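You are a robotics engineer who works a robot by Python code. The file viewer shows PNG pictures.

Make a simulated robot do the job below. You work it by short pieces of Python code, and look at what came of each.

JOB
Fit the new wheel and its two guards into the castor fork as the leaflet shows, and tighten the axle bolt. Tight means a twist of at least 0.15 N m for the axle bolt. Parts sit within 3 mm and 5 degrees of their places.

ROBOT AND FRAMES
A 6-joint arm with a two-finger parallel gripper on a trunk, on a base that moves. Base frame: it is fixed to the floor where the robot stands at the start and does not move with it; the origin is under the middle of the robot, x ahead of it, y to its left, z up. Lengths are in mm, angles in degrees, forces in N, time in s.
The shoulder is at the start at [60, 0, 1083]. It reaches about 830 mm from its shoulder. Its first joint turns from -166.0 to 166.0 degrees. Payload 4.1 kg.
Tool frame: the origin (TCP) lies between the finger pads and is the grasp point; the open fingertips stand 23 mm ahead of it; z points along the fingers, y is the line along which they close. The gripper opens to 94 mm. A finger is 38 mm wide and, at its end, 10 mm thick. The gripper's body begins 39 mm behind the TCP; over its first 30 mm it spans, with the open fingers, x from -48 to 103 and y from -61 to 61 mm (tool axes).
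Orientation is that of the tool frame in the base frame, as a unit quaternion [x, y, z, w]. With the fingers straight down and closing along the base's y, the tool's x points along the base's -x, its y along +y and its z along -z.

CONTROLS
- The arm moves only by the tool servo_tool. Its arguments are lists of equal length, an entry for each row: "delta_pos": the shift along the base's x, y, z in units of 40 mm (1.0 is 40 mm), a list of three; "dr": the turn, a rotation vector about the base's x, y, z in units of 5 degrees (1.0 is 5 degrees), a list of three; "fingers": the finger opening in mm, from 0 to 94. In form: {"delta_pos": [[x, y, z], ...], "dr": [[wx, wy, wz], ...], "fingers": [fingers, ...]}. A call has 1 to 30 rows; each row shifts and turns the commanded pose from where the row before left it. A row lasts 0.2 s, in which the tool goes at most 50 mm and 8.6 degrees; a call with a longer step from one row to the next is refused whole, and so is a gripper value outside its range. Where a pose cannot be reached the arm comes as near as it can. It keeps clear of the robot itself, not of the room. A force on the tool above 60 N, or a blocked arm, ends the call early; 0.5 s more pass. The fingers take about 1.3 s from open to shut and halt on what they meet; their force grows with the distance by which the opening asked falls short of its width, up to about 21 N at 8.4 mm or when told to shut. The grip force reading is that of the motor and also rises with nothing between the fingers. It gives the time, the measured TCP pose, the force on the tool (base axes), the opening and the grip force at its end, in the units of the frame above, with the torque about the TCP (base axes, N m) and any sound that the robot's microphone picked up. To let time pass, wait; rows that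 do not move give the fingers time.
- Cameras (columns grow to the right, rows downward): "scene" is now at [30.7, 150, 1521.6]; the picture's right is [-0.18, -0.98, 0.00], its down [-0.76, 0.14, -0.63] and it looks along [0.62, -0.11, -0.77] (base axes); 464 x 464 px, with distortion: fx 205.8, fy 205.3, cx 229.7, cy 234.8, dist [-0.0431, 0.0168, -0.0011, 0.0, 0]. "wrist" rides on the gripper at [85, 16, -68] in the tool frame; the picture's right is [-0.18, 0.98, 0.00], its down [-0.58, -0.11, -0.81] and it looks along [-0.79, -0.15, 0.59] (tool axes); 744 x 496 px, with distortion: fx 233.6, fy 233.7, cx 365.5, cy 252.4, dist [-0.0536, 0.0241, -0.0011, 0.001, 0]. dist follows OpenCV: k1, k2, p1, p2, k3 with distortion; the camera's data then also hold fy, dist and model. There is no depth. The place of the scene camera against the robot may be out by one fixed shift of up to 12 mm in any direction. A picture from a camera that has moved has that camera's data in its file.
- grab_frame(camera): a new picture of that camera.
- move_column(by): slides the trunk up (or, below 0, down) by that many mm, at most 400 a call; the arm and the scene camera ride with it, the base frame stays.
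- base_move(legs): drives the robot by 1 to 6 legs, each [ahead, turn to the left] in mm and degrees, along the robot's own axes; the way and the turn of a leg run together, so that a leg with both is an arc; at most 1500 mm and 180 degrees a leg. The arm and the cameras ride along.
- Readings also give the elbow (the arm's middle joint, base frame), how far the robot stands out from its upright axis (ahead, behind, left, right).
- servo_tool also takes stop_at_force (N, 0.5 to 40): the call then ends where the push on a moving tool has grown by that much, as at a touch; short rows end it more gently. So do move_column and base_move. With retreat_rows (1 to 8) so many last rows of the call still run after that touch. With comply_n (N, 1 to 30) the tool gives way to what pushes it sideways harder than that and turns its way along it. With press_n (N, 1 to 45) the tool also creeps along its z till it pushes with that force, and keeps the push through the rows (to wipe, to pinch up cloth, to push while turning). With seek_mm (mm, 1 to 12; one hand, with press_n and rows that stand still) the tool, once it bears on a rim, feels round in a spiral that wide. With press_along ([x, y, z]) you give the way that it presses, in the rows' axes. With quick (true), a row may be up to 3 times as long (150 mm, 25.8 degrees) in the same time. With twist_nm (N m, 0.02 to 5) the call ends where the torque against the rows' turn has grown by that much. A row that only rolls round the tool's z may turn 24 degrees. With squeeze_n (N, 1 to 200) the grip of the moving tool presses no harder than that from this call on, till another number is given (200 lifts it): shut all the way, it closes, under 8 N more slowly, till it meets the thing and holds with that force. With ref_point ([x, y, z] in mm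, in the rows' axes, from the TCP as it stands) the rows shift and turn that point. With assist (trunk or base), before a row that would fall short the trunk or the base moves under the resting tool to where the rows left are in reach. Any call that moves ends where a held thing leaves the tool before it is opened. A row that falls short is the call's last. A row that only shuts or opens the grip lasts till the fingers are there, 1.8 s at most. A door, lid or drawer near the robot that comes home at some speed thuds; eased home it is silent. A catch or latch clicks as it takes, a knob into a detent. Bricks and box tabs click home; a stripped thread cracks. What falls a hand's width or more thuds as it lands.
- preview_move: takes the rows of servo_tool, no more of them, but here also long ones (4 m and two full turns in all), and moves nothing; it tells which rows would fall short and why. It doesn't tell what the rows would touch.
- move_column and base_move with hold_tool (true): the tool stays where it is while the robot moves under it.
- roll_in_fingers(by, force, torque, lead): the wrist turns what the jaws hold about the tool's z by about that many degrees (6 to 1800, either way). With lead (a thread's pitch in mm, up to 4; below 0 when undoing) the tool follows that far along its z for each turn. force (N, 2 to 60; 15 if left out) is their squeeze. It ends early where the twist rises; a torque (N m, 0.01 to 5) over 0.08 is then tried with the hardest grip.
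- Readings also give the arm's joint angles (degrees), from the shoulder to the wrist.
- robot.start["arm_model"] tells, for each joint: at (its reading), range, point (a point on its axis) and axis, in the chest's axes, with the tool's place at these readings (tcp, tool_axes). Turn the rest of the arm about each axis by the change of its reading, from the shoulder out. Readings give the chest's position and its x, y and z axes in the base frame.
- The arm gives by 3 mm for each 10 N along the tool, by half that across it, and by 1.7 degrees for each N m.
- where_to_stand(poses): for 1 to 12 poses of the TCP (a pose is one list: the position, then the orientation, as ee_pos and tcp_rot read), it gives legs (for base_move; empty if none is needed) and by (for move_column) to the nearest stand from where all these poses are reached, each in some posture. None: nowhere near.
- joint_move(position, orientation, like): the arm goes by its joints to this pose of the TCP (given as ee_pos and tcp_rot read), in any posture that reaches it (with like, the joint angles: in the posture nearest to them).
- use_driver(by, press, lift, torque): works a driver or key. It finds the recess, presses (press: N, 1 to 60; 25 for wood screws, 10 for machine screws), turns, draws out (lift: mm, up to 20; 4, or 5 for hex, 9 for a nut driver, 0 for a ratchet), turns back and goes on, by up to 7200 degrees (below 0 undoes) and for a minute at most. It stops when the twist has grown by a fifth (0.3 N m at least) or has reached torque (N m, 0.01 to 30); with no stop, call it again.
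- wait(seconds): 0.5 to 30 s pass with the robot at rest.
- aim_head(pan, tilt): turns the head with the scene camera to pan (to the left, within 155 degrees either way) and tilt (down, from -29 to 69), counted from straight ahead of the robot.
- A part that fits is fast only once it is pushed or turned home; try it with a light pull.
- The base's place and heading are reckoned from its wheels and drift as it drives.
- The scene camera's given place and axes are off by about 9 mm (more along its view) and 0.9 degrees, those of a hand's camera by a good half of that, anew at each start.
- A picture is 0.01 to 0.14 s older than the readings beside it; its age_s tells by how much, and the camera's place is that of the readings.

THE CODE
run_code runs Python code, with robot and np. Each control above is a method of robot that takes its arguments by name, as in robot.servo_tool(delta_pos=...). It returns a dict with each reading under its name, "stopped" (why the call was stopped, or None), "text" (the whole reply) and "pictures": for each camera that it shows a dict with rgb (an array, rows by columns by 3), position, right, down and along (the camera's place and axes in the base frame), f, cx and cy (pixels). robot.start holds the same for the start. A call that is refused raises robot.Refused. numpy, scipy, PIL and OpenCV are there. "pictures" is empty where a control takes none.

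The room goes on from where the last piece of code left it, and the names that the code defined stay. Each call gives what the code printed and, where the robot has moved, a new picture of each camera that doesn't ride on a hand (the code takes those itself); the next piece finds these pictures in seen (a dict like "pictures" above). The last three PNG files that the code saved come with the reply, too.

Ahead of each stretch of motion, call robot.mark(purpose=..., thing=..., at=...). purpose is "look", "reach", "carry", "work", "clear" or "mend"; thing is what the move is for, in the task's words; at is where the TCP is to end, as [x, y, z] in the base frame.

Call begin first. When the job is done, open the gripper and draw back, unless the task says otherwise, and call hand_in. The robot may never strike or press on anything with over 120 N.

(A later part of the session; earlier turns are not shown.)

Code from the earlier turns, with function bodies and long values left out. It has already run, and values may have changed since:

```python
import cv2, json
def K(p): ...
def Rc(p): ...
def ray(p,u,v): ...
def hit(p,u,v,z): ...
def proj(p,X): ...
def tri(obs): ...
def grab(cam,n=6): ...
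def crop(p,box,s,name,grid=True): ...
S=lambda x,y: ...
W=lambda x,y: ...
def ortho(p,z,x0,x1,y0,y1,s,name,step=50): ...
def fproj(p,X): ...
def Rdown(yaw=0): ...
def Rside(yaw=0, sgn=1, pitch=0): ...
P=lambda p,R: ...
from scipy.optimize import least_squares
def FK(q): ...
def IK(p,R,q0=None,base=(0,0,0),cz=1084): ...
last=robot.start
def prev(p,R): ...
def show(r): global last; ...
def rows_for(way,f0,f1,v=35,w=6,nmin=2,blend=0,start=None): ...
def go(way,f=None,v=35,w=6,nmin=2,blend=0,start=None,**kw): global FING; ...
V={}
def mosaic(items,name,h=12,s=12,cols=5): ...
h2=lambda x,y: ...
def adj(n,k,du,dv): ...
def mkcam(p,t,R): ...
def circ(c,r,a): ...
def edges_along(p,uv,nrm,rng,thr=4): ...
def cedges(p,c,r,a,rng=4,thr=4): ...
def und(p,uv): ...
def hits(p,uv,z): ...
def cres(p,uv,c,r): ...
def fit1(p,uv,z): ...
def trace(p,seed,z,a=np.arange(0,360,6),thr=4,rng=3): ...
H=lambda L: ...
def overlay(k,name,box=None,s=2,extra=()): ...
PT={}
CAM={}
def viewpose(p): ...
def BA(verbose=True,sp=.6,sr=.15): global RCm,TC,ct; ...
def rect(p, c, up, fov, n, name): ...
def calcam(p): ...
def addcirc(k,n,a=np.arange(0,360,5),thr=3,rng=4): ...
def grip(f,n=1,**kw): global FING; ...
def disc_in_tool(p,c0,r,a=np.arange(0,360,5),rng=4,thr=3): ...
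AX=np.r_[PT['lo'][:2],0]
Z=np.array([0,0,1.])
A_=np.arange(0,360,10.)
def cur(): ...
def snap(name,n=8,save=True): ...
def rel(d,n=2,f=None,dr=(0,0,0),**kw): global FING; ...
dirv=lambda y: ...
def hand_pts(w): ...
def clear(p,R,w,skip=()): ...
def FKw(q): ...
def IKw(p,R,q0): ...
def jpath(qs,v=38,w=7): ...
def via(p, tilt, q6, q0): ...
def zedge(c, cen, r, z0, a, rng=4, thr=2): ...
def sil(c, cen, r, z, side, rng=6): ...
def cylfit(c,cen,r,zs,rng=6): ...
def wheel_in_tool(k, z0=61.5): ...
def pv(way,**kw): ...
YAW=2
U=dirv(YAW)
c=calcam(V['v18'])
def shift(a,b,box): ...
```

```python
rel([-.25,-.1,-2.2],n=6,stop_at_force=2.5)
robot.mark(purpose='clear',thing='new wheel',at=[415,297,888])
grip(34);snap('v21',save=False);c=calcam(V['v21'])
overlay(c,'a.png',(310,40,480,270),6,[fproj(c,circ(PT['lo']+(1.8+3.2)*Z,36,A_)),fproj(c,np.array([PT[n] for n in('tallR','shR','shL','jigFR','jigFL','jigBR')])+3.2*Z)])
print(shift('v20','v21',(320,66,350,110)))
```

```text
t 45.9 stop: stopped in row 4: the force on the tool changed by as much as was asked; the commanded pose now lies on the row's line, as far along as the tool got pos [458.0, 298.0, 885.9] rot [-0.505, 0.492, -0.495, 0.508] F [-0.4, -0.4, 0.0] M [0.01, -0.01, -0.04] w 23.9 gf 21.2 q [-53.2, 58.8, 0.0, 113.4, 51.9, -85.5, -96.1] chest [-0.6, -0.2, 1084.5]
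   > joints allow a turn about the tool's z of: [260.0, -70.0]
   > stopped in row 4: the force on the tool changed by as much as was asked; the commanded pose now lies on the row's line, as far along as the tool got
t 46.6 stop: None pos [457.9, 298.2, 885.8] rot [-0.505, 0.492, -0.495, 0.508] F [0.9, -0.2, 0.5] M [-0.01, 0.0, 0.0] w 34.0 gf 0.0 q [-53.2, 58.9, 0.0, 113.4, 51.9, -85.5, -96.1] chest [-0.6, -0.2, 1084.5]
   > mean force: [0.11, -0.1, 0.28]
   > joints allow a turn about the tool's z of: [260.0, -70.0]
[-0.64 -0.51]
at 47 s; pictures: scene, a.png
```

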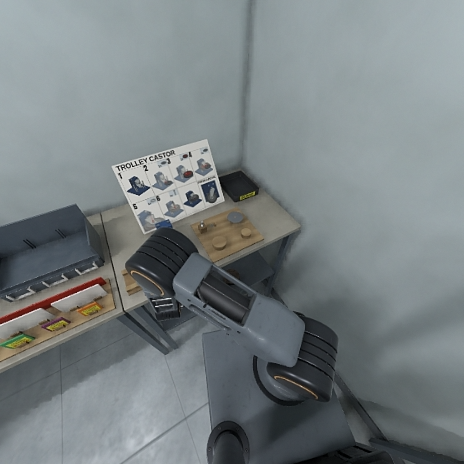

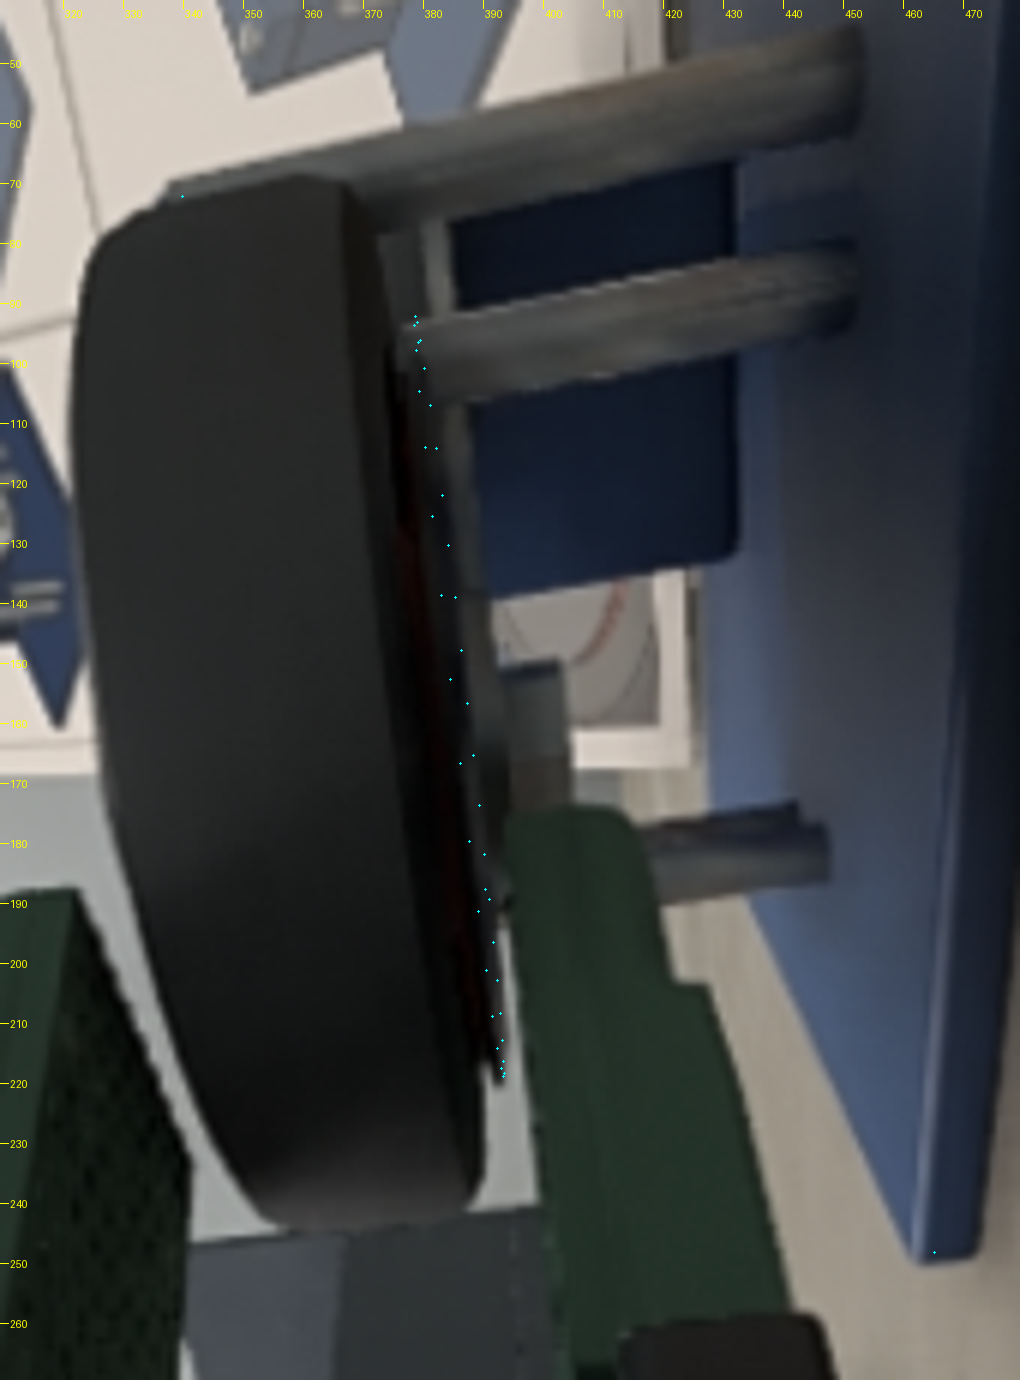

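```python
_clear=clear
def clear2(p,R,w):
    X=p+R.apply(hand_pts(w));d=np.hypot(np.maximum(np.linalg.norm(X[:,:2]-AX[:2],axis=1)-50,0),np.maximum(X[:,2]-895,0)).min()
    return min(round(d,1),_clear(p,R,w,skip=('wheel',))[1])
p0,R0=cur();qa=IKw(p0,R0,last['joint angles'])[0];qb=IKw(p0-34*U+1*Z,R0,qa)[0]
qc=IKw([418,290,965],Rside(14,-1,5),qb)[0]
q3=via(np.array([460,260,990]),62,-65,qc);q4=via(np.array([560,120,975]),25,-25,q3)
G2=np.r_[PT['g2'][:2],0];qe=IKw(G2-12*dirv(4)+915*Z,Rdown(4),q4)[0]
Q,F,rows=jpath([qa,qb,qc,q3,q4,qe],w=7.5);n=len(F)-1;fing=[34]*8+[86]*(n-8)
cl=[clear2(p,R,w_) for (p,R),w_ in zip(F[1:],fing)]
for q,(p,R),c_ in zip(Q[1:],F[1:],cl):print(q.round(0),p.round(0),c_)
t=robot.preview_move(**rows,fingers=fing)['text'];print(n,t)
```

```text
[-55.  59.   0. 114.  54. -86. -95.] [445. 300. 887.] 0.0
[-58.  57.   0. 118.  56. -88. -94.] [422. 296. 888.] 12.4
[-56.  49.   0. 127.  50. -84. -95.] [415. 285. 921.] 31.3
[-54.  39.   0. 132.  42. -79. -96.] [416. 287. 957.] 45.9
[-51.  34.   0. 133.  33. -73. -94.] [426. 300. 984.] 60.9
[-47.  30.   0. 134.  24. -66. -90.] [ 435.  308. 1000.] 73.1
[-43.  26.   0. 134.  15. -59. -83.] [ 442.  307. 1009.] 80.0
[-39.  23.   0. 134.   6. -50. -76.] [ 449.  297. 1011.] 77.5
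[-36.  21.   0. 134.   1. -43. -70.] [ 456.  280. 1003.] 49.4
[-33.  21.   0. 134.   0. -37. -65.] [460. 260. 990.] 42.7
[-31.  21.   0. 134.   0. -31. -61.] [464. 242. 978.] 42.9
[-29.  21.   0. 132.   0. -26. -57.] [471. 226. 968.] 42.7
[-27.  21.   0. 131.   0. -20. -53.] [479. 211. 962.] 39.9
[-25.  22.   0. 128.   0. -14. -48.] [489. 197. 958.] 39.1
[-23.  22.   0. 125.   0.  -7. -44.] [501. 184. 957.] 41.0
[-21.  23.   0. 121.   0.  -1. -39.] [514. 170. 959.] 46.7
[-18.  24.   0. 117.   0.   6. -35.] [529. 156. 962.] 57.0
[-16.  25.   0. 113.   0.  12. -30.] [543. 140. 967.] 72.3
[-14.  27.   0. 108.   0.  19. -26.] [558. 123. 974.] 89.7
[-12.  29.   0. 103.  -0.  26. -22.] [572. 105. 978.] 83.6
[ -9.  32.   0.  97.  -0.  33. -18.] [588.  86. 977.] 76.9
[ -7.  36.   0.  90.  -0.  40. -14.] [605.  66. 970.] 68.5
[ -5.  42.   0.  82.  -0.  47. -11.] [622.  45. 957.] 61.0
[-2. 49.  0. 72. -0. 54. -7.] [639.  22. 938.] 64.6
[-1. 54.  0. 65. -0. 59. -5.] [650.   6. 923.] 74.5
[ 0. 57.  0. 62. -0. 61. -4.] [654.  -2. 915.] 67.0
26 every row is in reach
at 47 s; pictures: scene
```

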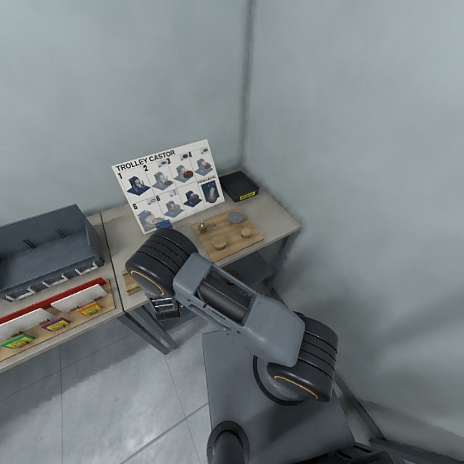

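```python
robot.mark(purpose='reach',thing='second guard',at=(G2+869*Z).tolist())
show(robot.servo_tool(**rows,fingers=fing));FING=86;snap('v22');c=calcam(V['v22']);print(c['tt'],(c['Rt']*Rdown(4).inv()).as_rotvec(degrees=True))
addcirc('v22','g2')
disc_in_tool(V['v22'],c['Rt'].inv().apply(PT['g2']-c['tt']),36);print(c['Rt'].inv().apply(PT['g2']-c['tt']))
```

```text
t 52.4 stop: None pos [653.8, -1.6, 914.2] rot [-0.034, 0.999, 0.003, 0.001] F [-0.9, -1.1, 0.0] M [-0.02, 0.0, 0.01] w 86.0 gf 0.1 q [0.3, 57.0, 0.0, 62.0, 0.4, 61.0, -4.4] chest [-0.7, -0.2, 1084.5]
   > joints allow a turn about the tool's z of: [170.0, -160.0]
[654.31  -2.77 913.84] [ 0.41  0.06 -0.15]
  circle [666.12  -2.03 849.32] 35.71 71 0.22
disc in tool [-12.43  -0.62  65.21   0.53   0.56] 72 0.178165421416141
[-12.05   0.4   64.52]
at 52 s; pictures: scene, v22.png
```

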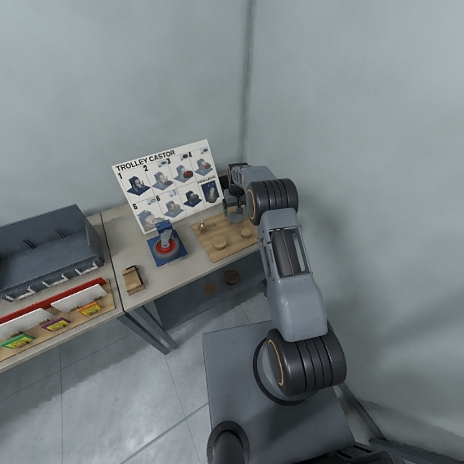

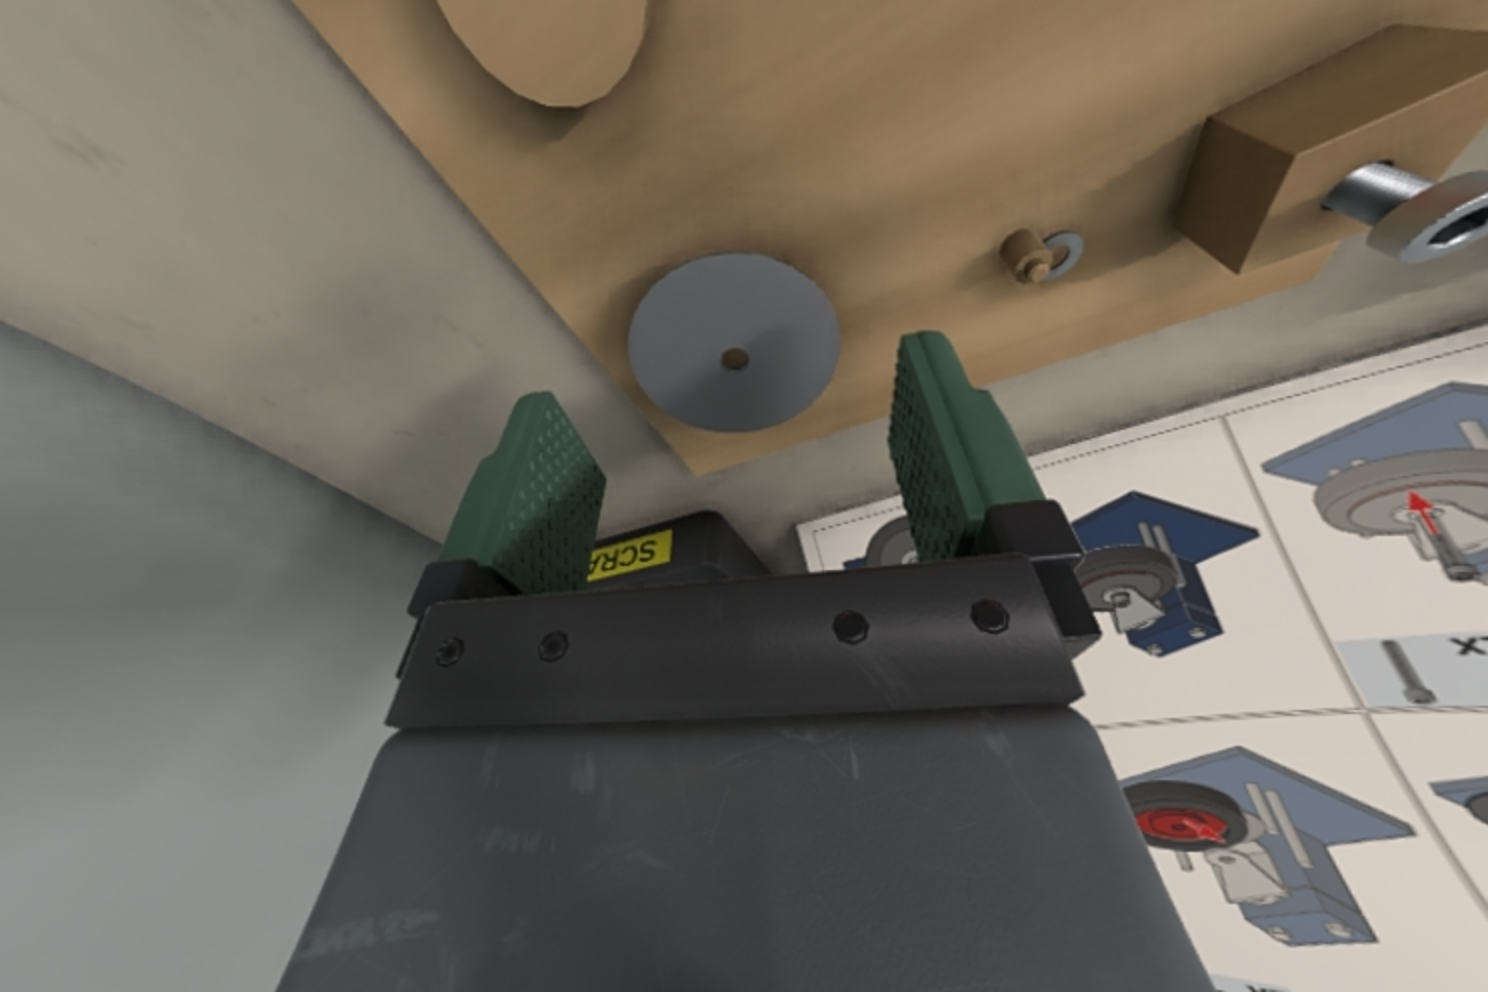

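```python
gw=c['tt']+c['Rt'].apply([-12.3,-.5,65.0])
go([(gw-2*dirv(4)+20.0*Z,Rdown(4))],f=80,v=16,start=(c['tt'],cur()[1]));snap('v23',save=False);c=calcam(V['v23']);print(c['tt'],(c['Rt']*Rdown(4).inv()).as_rotvec(degrees=True))
gx=disc_in_tool(V['v23'],np.array([-2,0,20.]),36);print(c['Rt'].inv().apply(PT['g2']-c['tt']))
crop(V['v23'],(240,130,490,300),6,'a.png')
```

```text
t 53.7 stop: None pos [664.5, -0.8, 869.3] rot [-0.033, 0.999, -0.003, 0.003] F [0.0, -0.8, -0.1] M [0.0, -0.03, 0.0] w 79.5 gf 0.0 q [0.0, 63.8, 0.0, 57.2, -0.3, 58.7, -3.7] chest [-0.5, -0.3, 1084.5]
   > joints allow a turn about the tool's z of: [170.0, -160.0]
[664.26  -0.97 870.22] [-0.21 -0.32 -0.19]
disc in tool [-1.78 -0.21 19.8   0.03  0.29] 72 0.2618940340256152
[-1.85 -0.16 20.92]
at 54 s; pictures: scene, a.png
```

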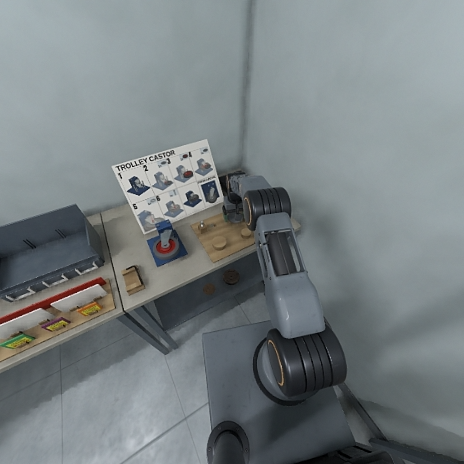

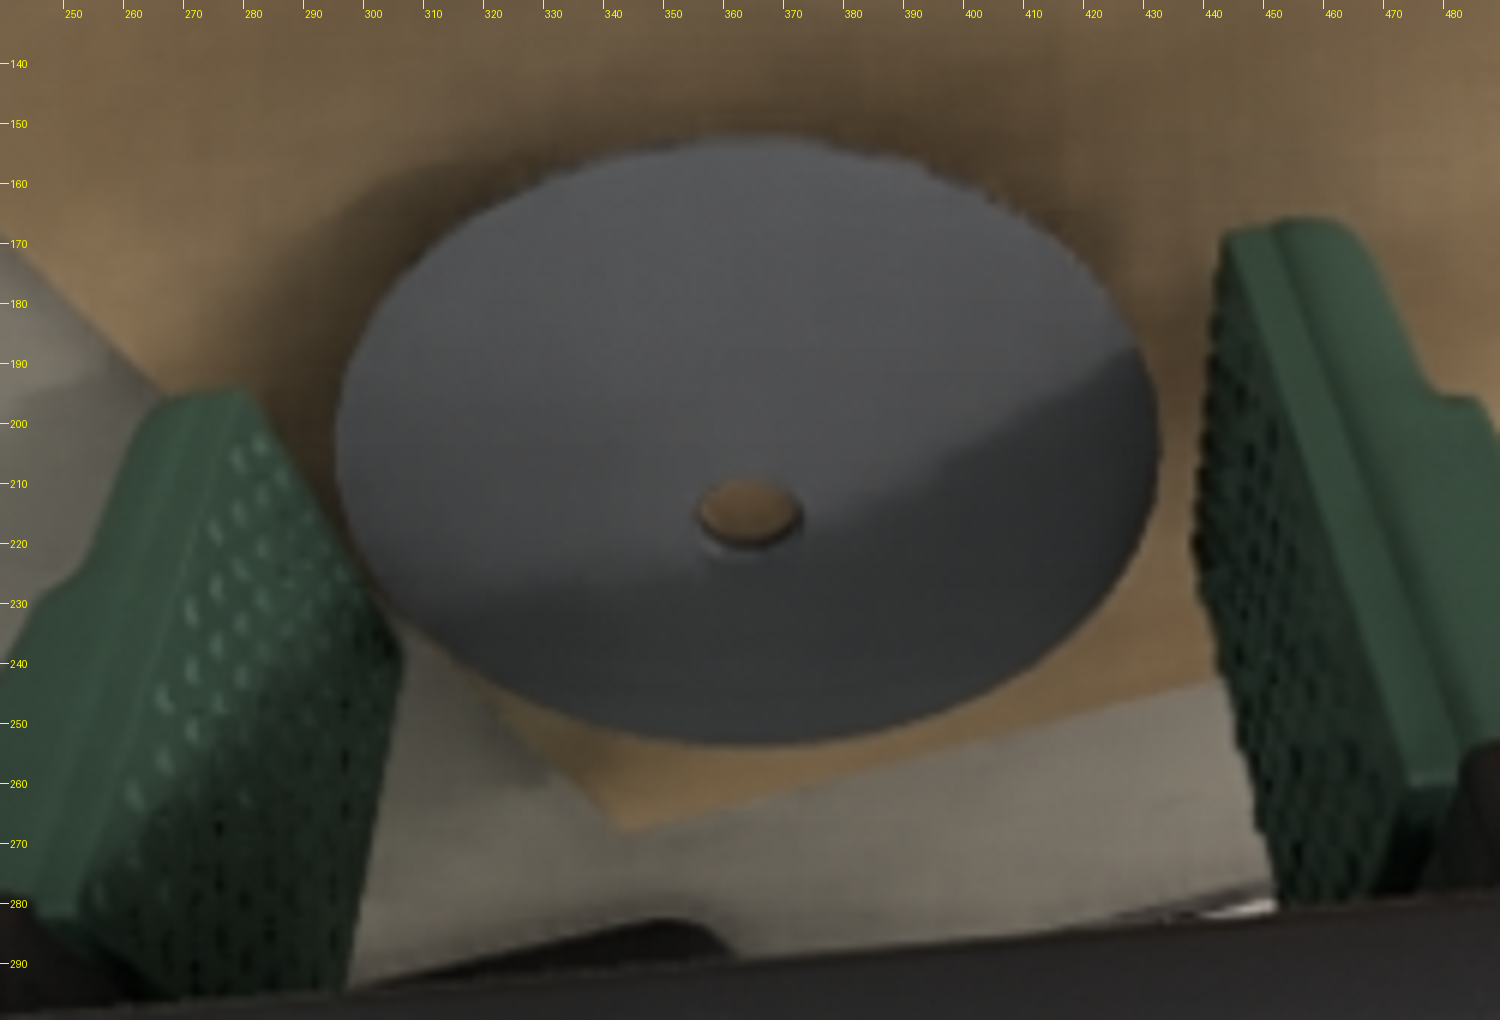

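```python
grip(0,squeeze_n=12);snap('v24',save=False);gx=disc_in_tool(V['v24'],np.array([-2,0,20.]),36)
if 69<last['grip_width']<73 and abs(gx[2]-19.8)<1 and abs(gx[3:]).max()<1.5:
    YAW=4;U=dirv(YAW)
    robot.mark(purpose='carry',thing='second guard',at=(AX-2*U+918*Z).tolist())
    go([([660,0,905],Rdown(4)),([590,50,950],None),([490,195,975],None)],blend=1,v=32);snap('v25');gx=disc_in_tool(V['v25'],np.array([-2,0,20.]),36)
```

```text
t 55.0 stop: None pos [664.6, -0.4, 869.5] rot [-0.033, 0.999, -0.003, 0.003] F [0.5, -0.1, -0.6] M [-0.03, -0.02, -0.01] w 70.7 gf 12.1 q [0.0, 63.7, 0.0, 57.2, -0.3, 58.7, -3.7] chest [-0.6, -0.3, 1084.5]
   > mean force: [-0.09, 0.15, 0.03]
   > joints allow a turn about the tool's z of: [170.0, -160.0]
disc in tool [-1.62 -0.13 19.8  -0.07  0.48] 70 0.47828521630527654
t 57.8 stop: None pos [489.8, 195.4, 973.9] rot [-0.038, 0.999, -0.002, -0.001] F [0.1, -0.2, 0.3] M [0.0, -0.02, 0.0] w 70.6 gf 11.9 q [-24.4, 30.2, 0.0, 98.8, -0.2, 51.2, 20.2] chest [-0.5, -0.0, 1084.5]
   > joints allow a turn about the tool's z of: [150.0, -190.0]
disc in tool [-1.47 -0.08 20.   -0.1  -0.14] 72 0.5795655857436146
at 58 s; pictures: scene, v25.png
```

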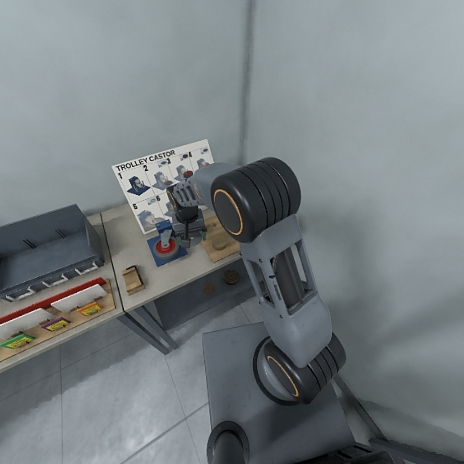

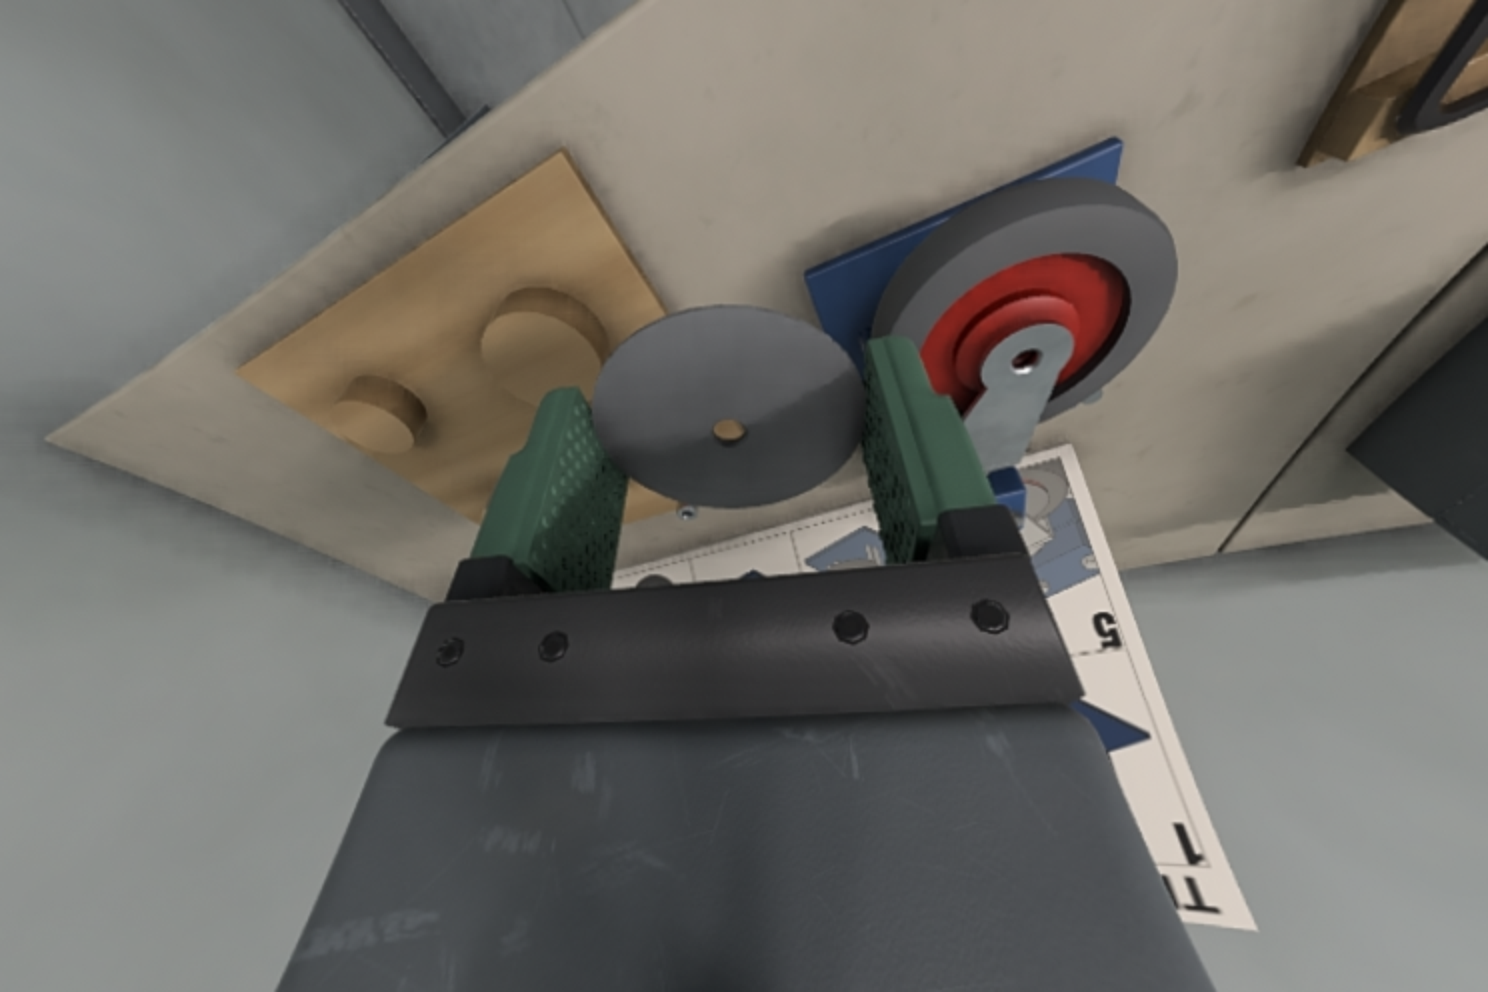

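```python
c=calcam(V['v25']);c22=calcam(V['v22'])
L=[('trayFL','v25'),('trayFR','v25'),('jigFR','v25'),('jigFL','v25'),('up','v25'),('bolt','v25'),('trayBR','v22'),('blk1','v22'),('trayBR','v23'),('up','v10')]
mosaic([(V[k],*fproj(calcam(V[k]),PT[n])[0]) for n,k in L],'a.png')
for k in('v0','v1','v2','v5','v6'):
    cc=CAM[k];trace(cc,fproj(cc,circ(PT['tyre'],35.3,A_)),PT['tyre'][2])
W2=AX+894*Z
e1=trace(c,fproj(c,circ(W2,48.74,A_)),894,a=np.arange(50,260,4),thr=2);e2=trace(c,fproj(c,circ(W2,35.3,A_)),894,a=np.arange(50,270,4))
e3=trace(c,fproj(c,circ(PT['up'],15,A_)),904,a=np.arange(70,290,8))
overlay(c,'b.png',(425,75,600,240),7,[e1,e2,e3])
c10=calcam(V['v10']);overlay(c10,'c.png',(320,240,410,300),14,[fproj(c10,circ(PT['up'],15,A_)),fproj(c10,circ(PT['up']-4*Z,15,A_)),fproj(c10,circ(PT['up'],5,A_))])
```

```text
circle [541.42  94.41 870.85] 35.89 60 0.09
  circle [540.86  94.39 870.85] 35.89 46 0.17
  circle [540.5   94.65 870.85] 36.27 33 0.09
  circle [541.09  91.76 870.85] 35.73 47 0.15
  circle [541.81  90.91 870.85] 36.0 60 0.13
  circle [518.56 298.65 894.  ] 48.76 49 0.13
  circle [519.75 299.57 894.  ] 36.12 55 0.09
  circle [517.   298.55 904.  ] 15.16 28 0.08
at 58 s; pictures: a.png, b.png, c.png
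```

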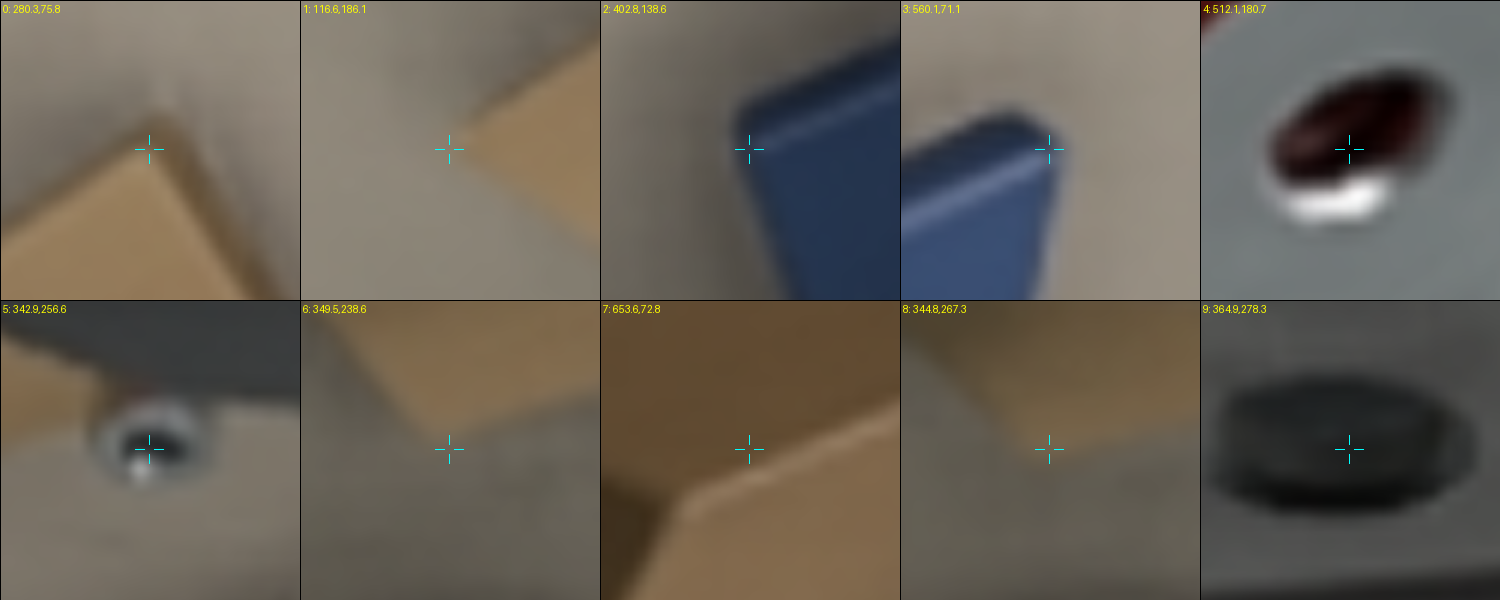

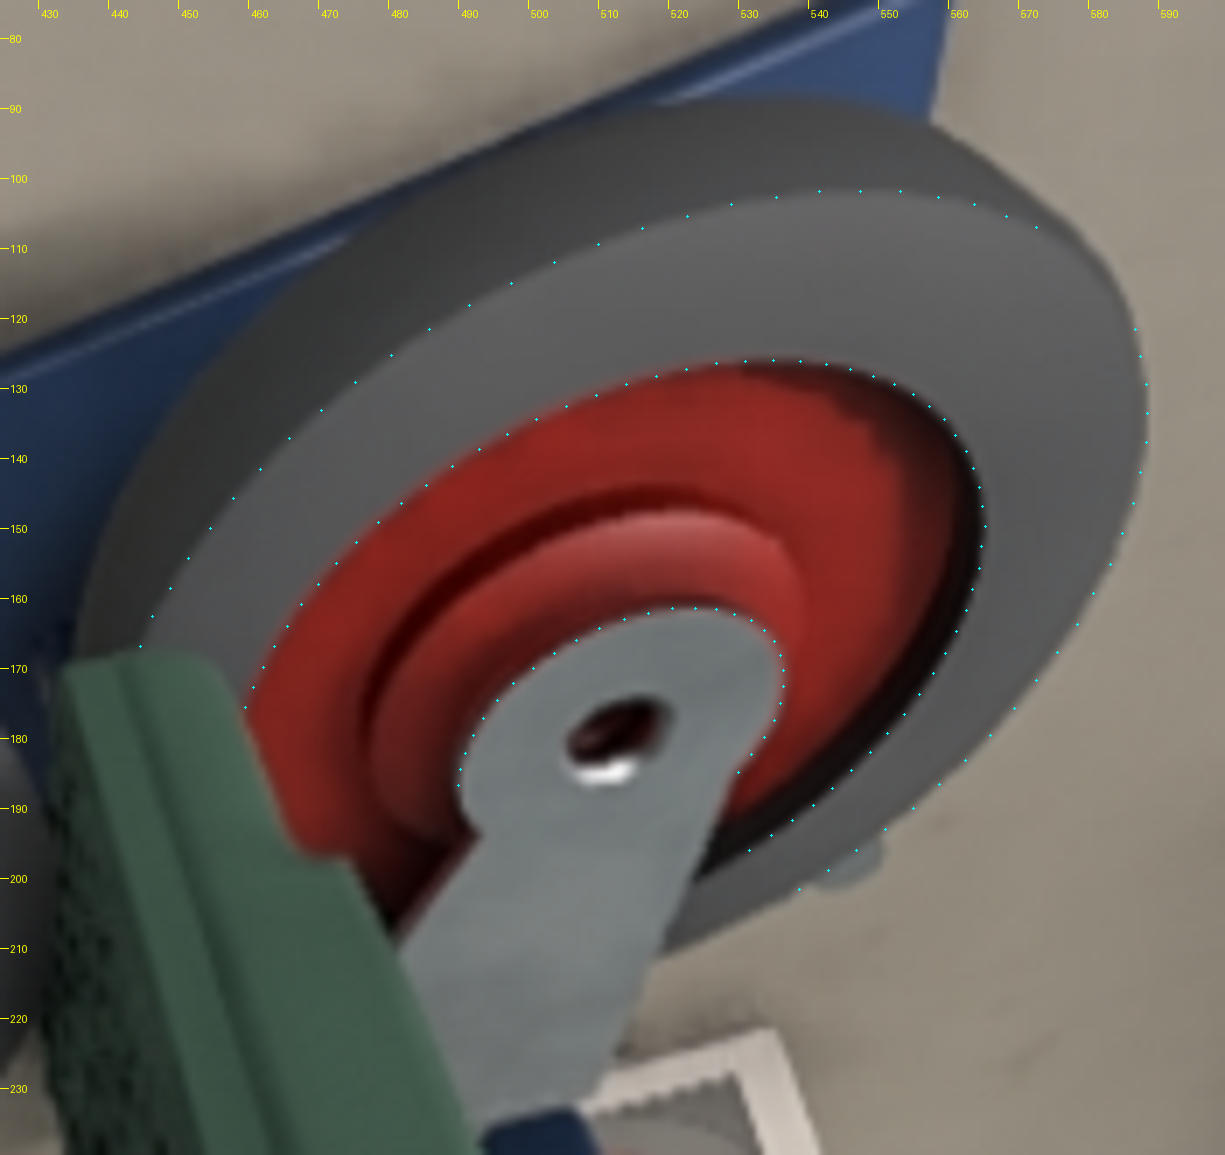

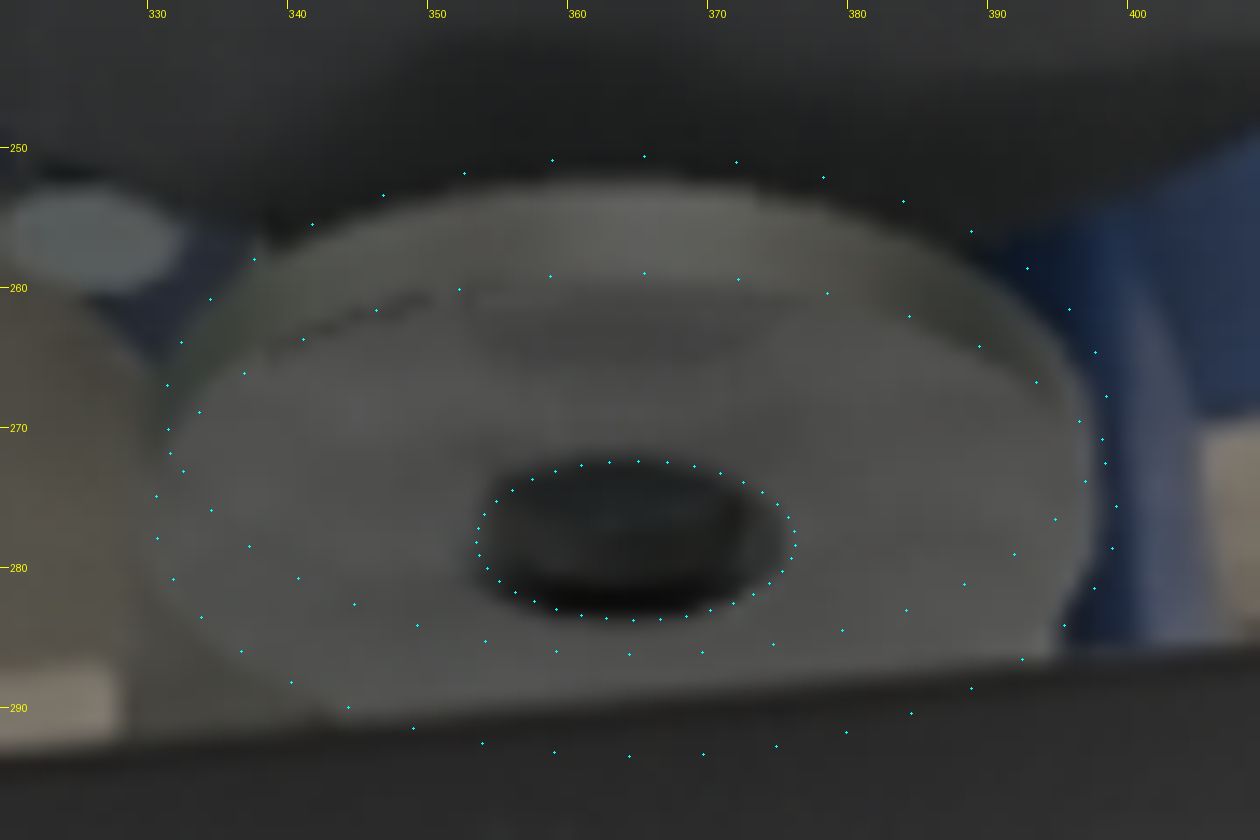

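```python
ob=dict(v0=(574.2,149.3),v1=(514.2,173.5),v2=(674.5,67.8),v3=(697.5,221.5),v5=(237,199.3),v6=(143.5,242),v7=(125.5,278.2))
print(tri([(CAM[k],*uv) for k,uv in ob.items()]))
def multi(obs,x0):
    s=least_squares(lambda x:np.concatenate([cres(c,e,x[:3],x[3]) for c,e in obs]),x0,loss='soft_l1',f_scale=.3);print(s.x,s.fun.std());return s.x
multi([(CAM[k],trace(CAM[k],fproj(CAM[k],circ(PT['tyre']+1.5*Z,35.5,A_)),872.3)) for k in('v0','v1','v2','v5','v6','v7')],np.r_[PT['tyre'],35.5])
crop(V['v3'],(540,130,744,290),7,'a.png')
def bright(k,box,s,name,g=.55):
    p=dict(V[k]);p['rgb']=(255*(p['rgb']/255.)**g).astype(np.uint8);crop(p,box,s,name)
bright('v16',(360,100,420,185),13,'b.png');bright('v11',(360,70,420,200),9,'c.png')
```

```text
(array([539.65,  93.44, 873.3 ]), [array([ 0.2, -0.3]), array([0.1, 0. ]), array([-0.4,  1.3]), array([-1. , -0.2]), array([-0.1,  0.2]), array([-0.5, -0.2]), array([0.4, 0.1])])
  circle [540.34  93.19 872.3 ] 35.74 60 0.09
  circle [539.92  93.22 872.3 ] 35.64 46 0.15
  circle [540.06  93.1  872.3 ] 35.82 33 0.1
  circle [539.79  92.74 872.3 ] 35.41 47 0.15
  circle [539.92  93.07 872.3 ] 35.6 60 0.12
  circle [539.68  93.15 872.3 ] 35.44 57 0.22
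[540.07  93.02 872.29  35.7 ] 0.22525754303716497
at 58 s; pictures: a.png, b.png, c.png
```

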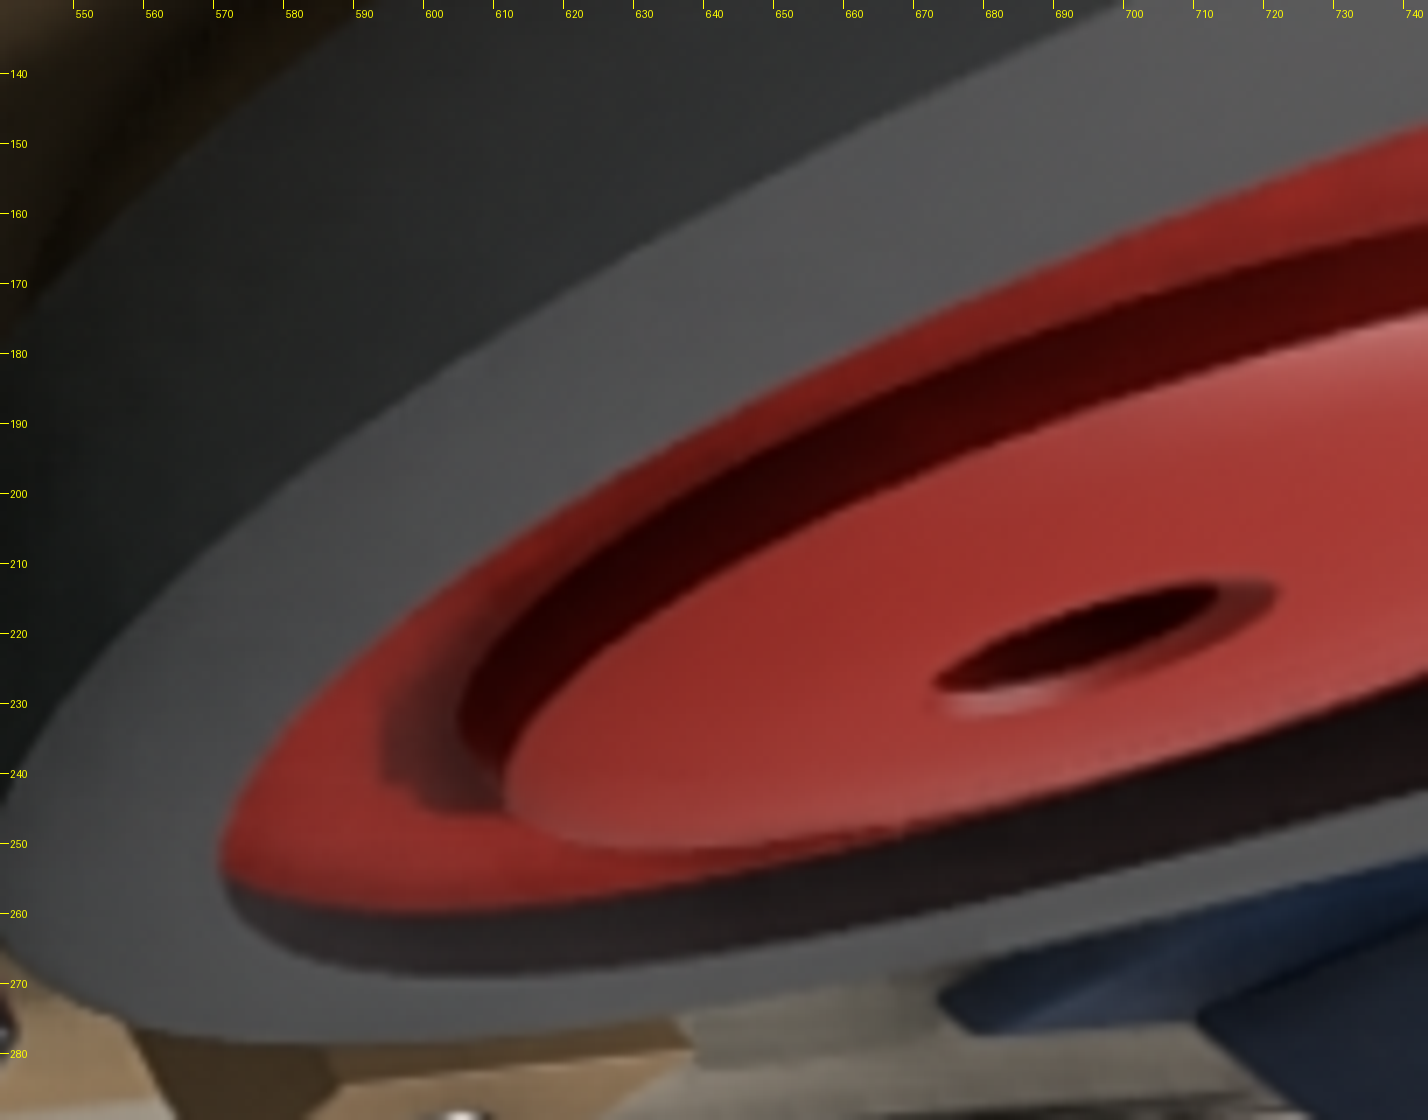

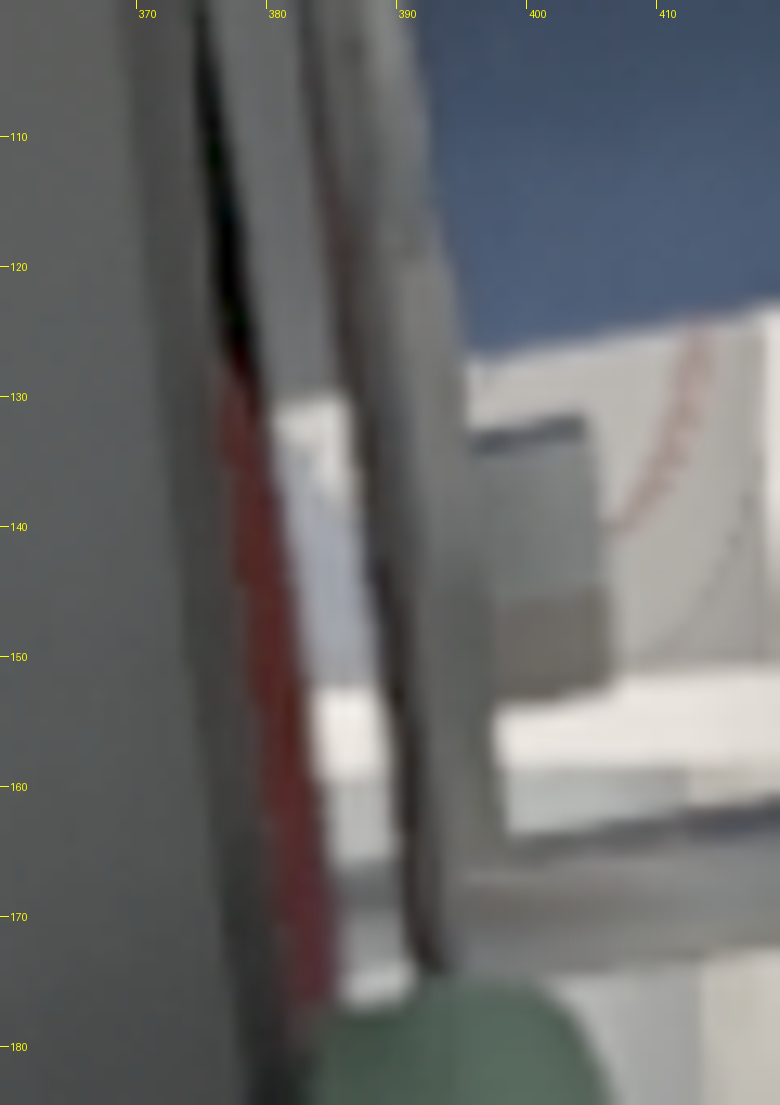

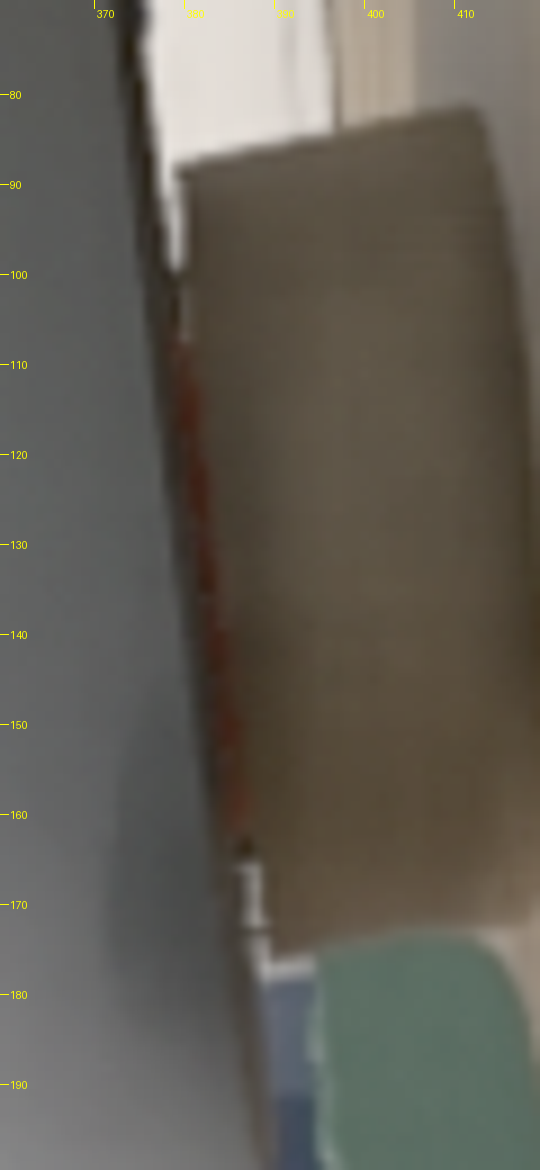

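```python
go([(AX-66*U-15*dirv(94)+938*Z,Rdown(YAW)),(AX-60*U+920.5*Z,None)],v=24,blend=1);snap('v26');c=calcam(V['v26']);print(c['tt'],(c['Rt']*Rdown(4).inv()).as_rotvec(degrees=True))
gx=disc_in_tool(V['v26'],np.array([-2,0,20.]),36)
overlay(c,'a.png',(290,200,450,305),9,[fproj(c,circ(PT['up'],15,A_)),fproj(c,circ(AX+894.6*Z,35.7,A_)),fproj(c,circ(AX+893.6*Z,21,A_))])
```

```text
t 59.7 stop: None pos [456.5, 294.5, 920.6] rot [-0.034, 0.999, 0.001, 0.0] F [-0.2, 0.4, 0.3] M [-0.04, 0.02, -0.02] w 70.6 gf 12.1 q [-36.5, 39.0, 0.0, 94.4, 0.2, 46.5, 32.5] chest [-0.6, -0.2, 1084.5]
   > joints allow a turn about the tool's z of: [140.0, -200.0]
[456.36 293.86 920.75] [ 0.22  0.01 -0.18]
disc in tool [-1.59 -0.26 20.19 -0.23 -0.51] 69 0.3577689114974959
at 60 s; pictures: scene, v26.png, a.png
```

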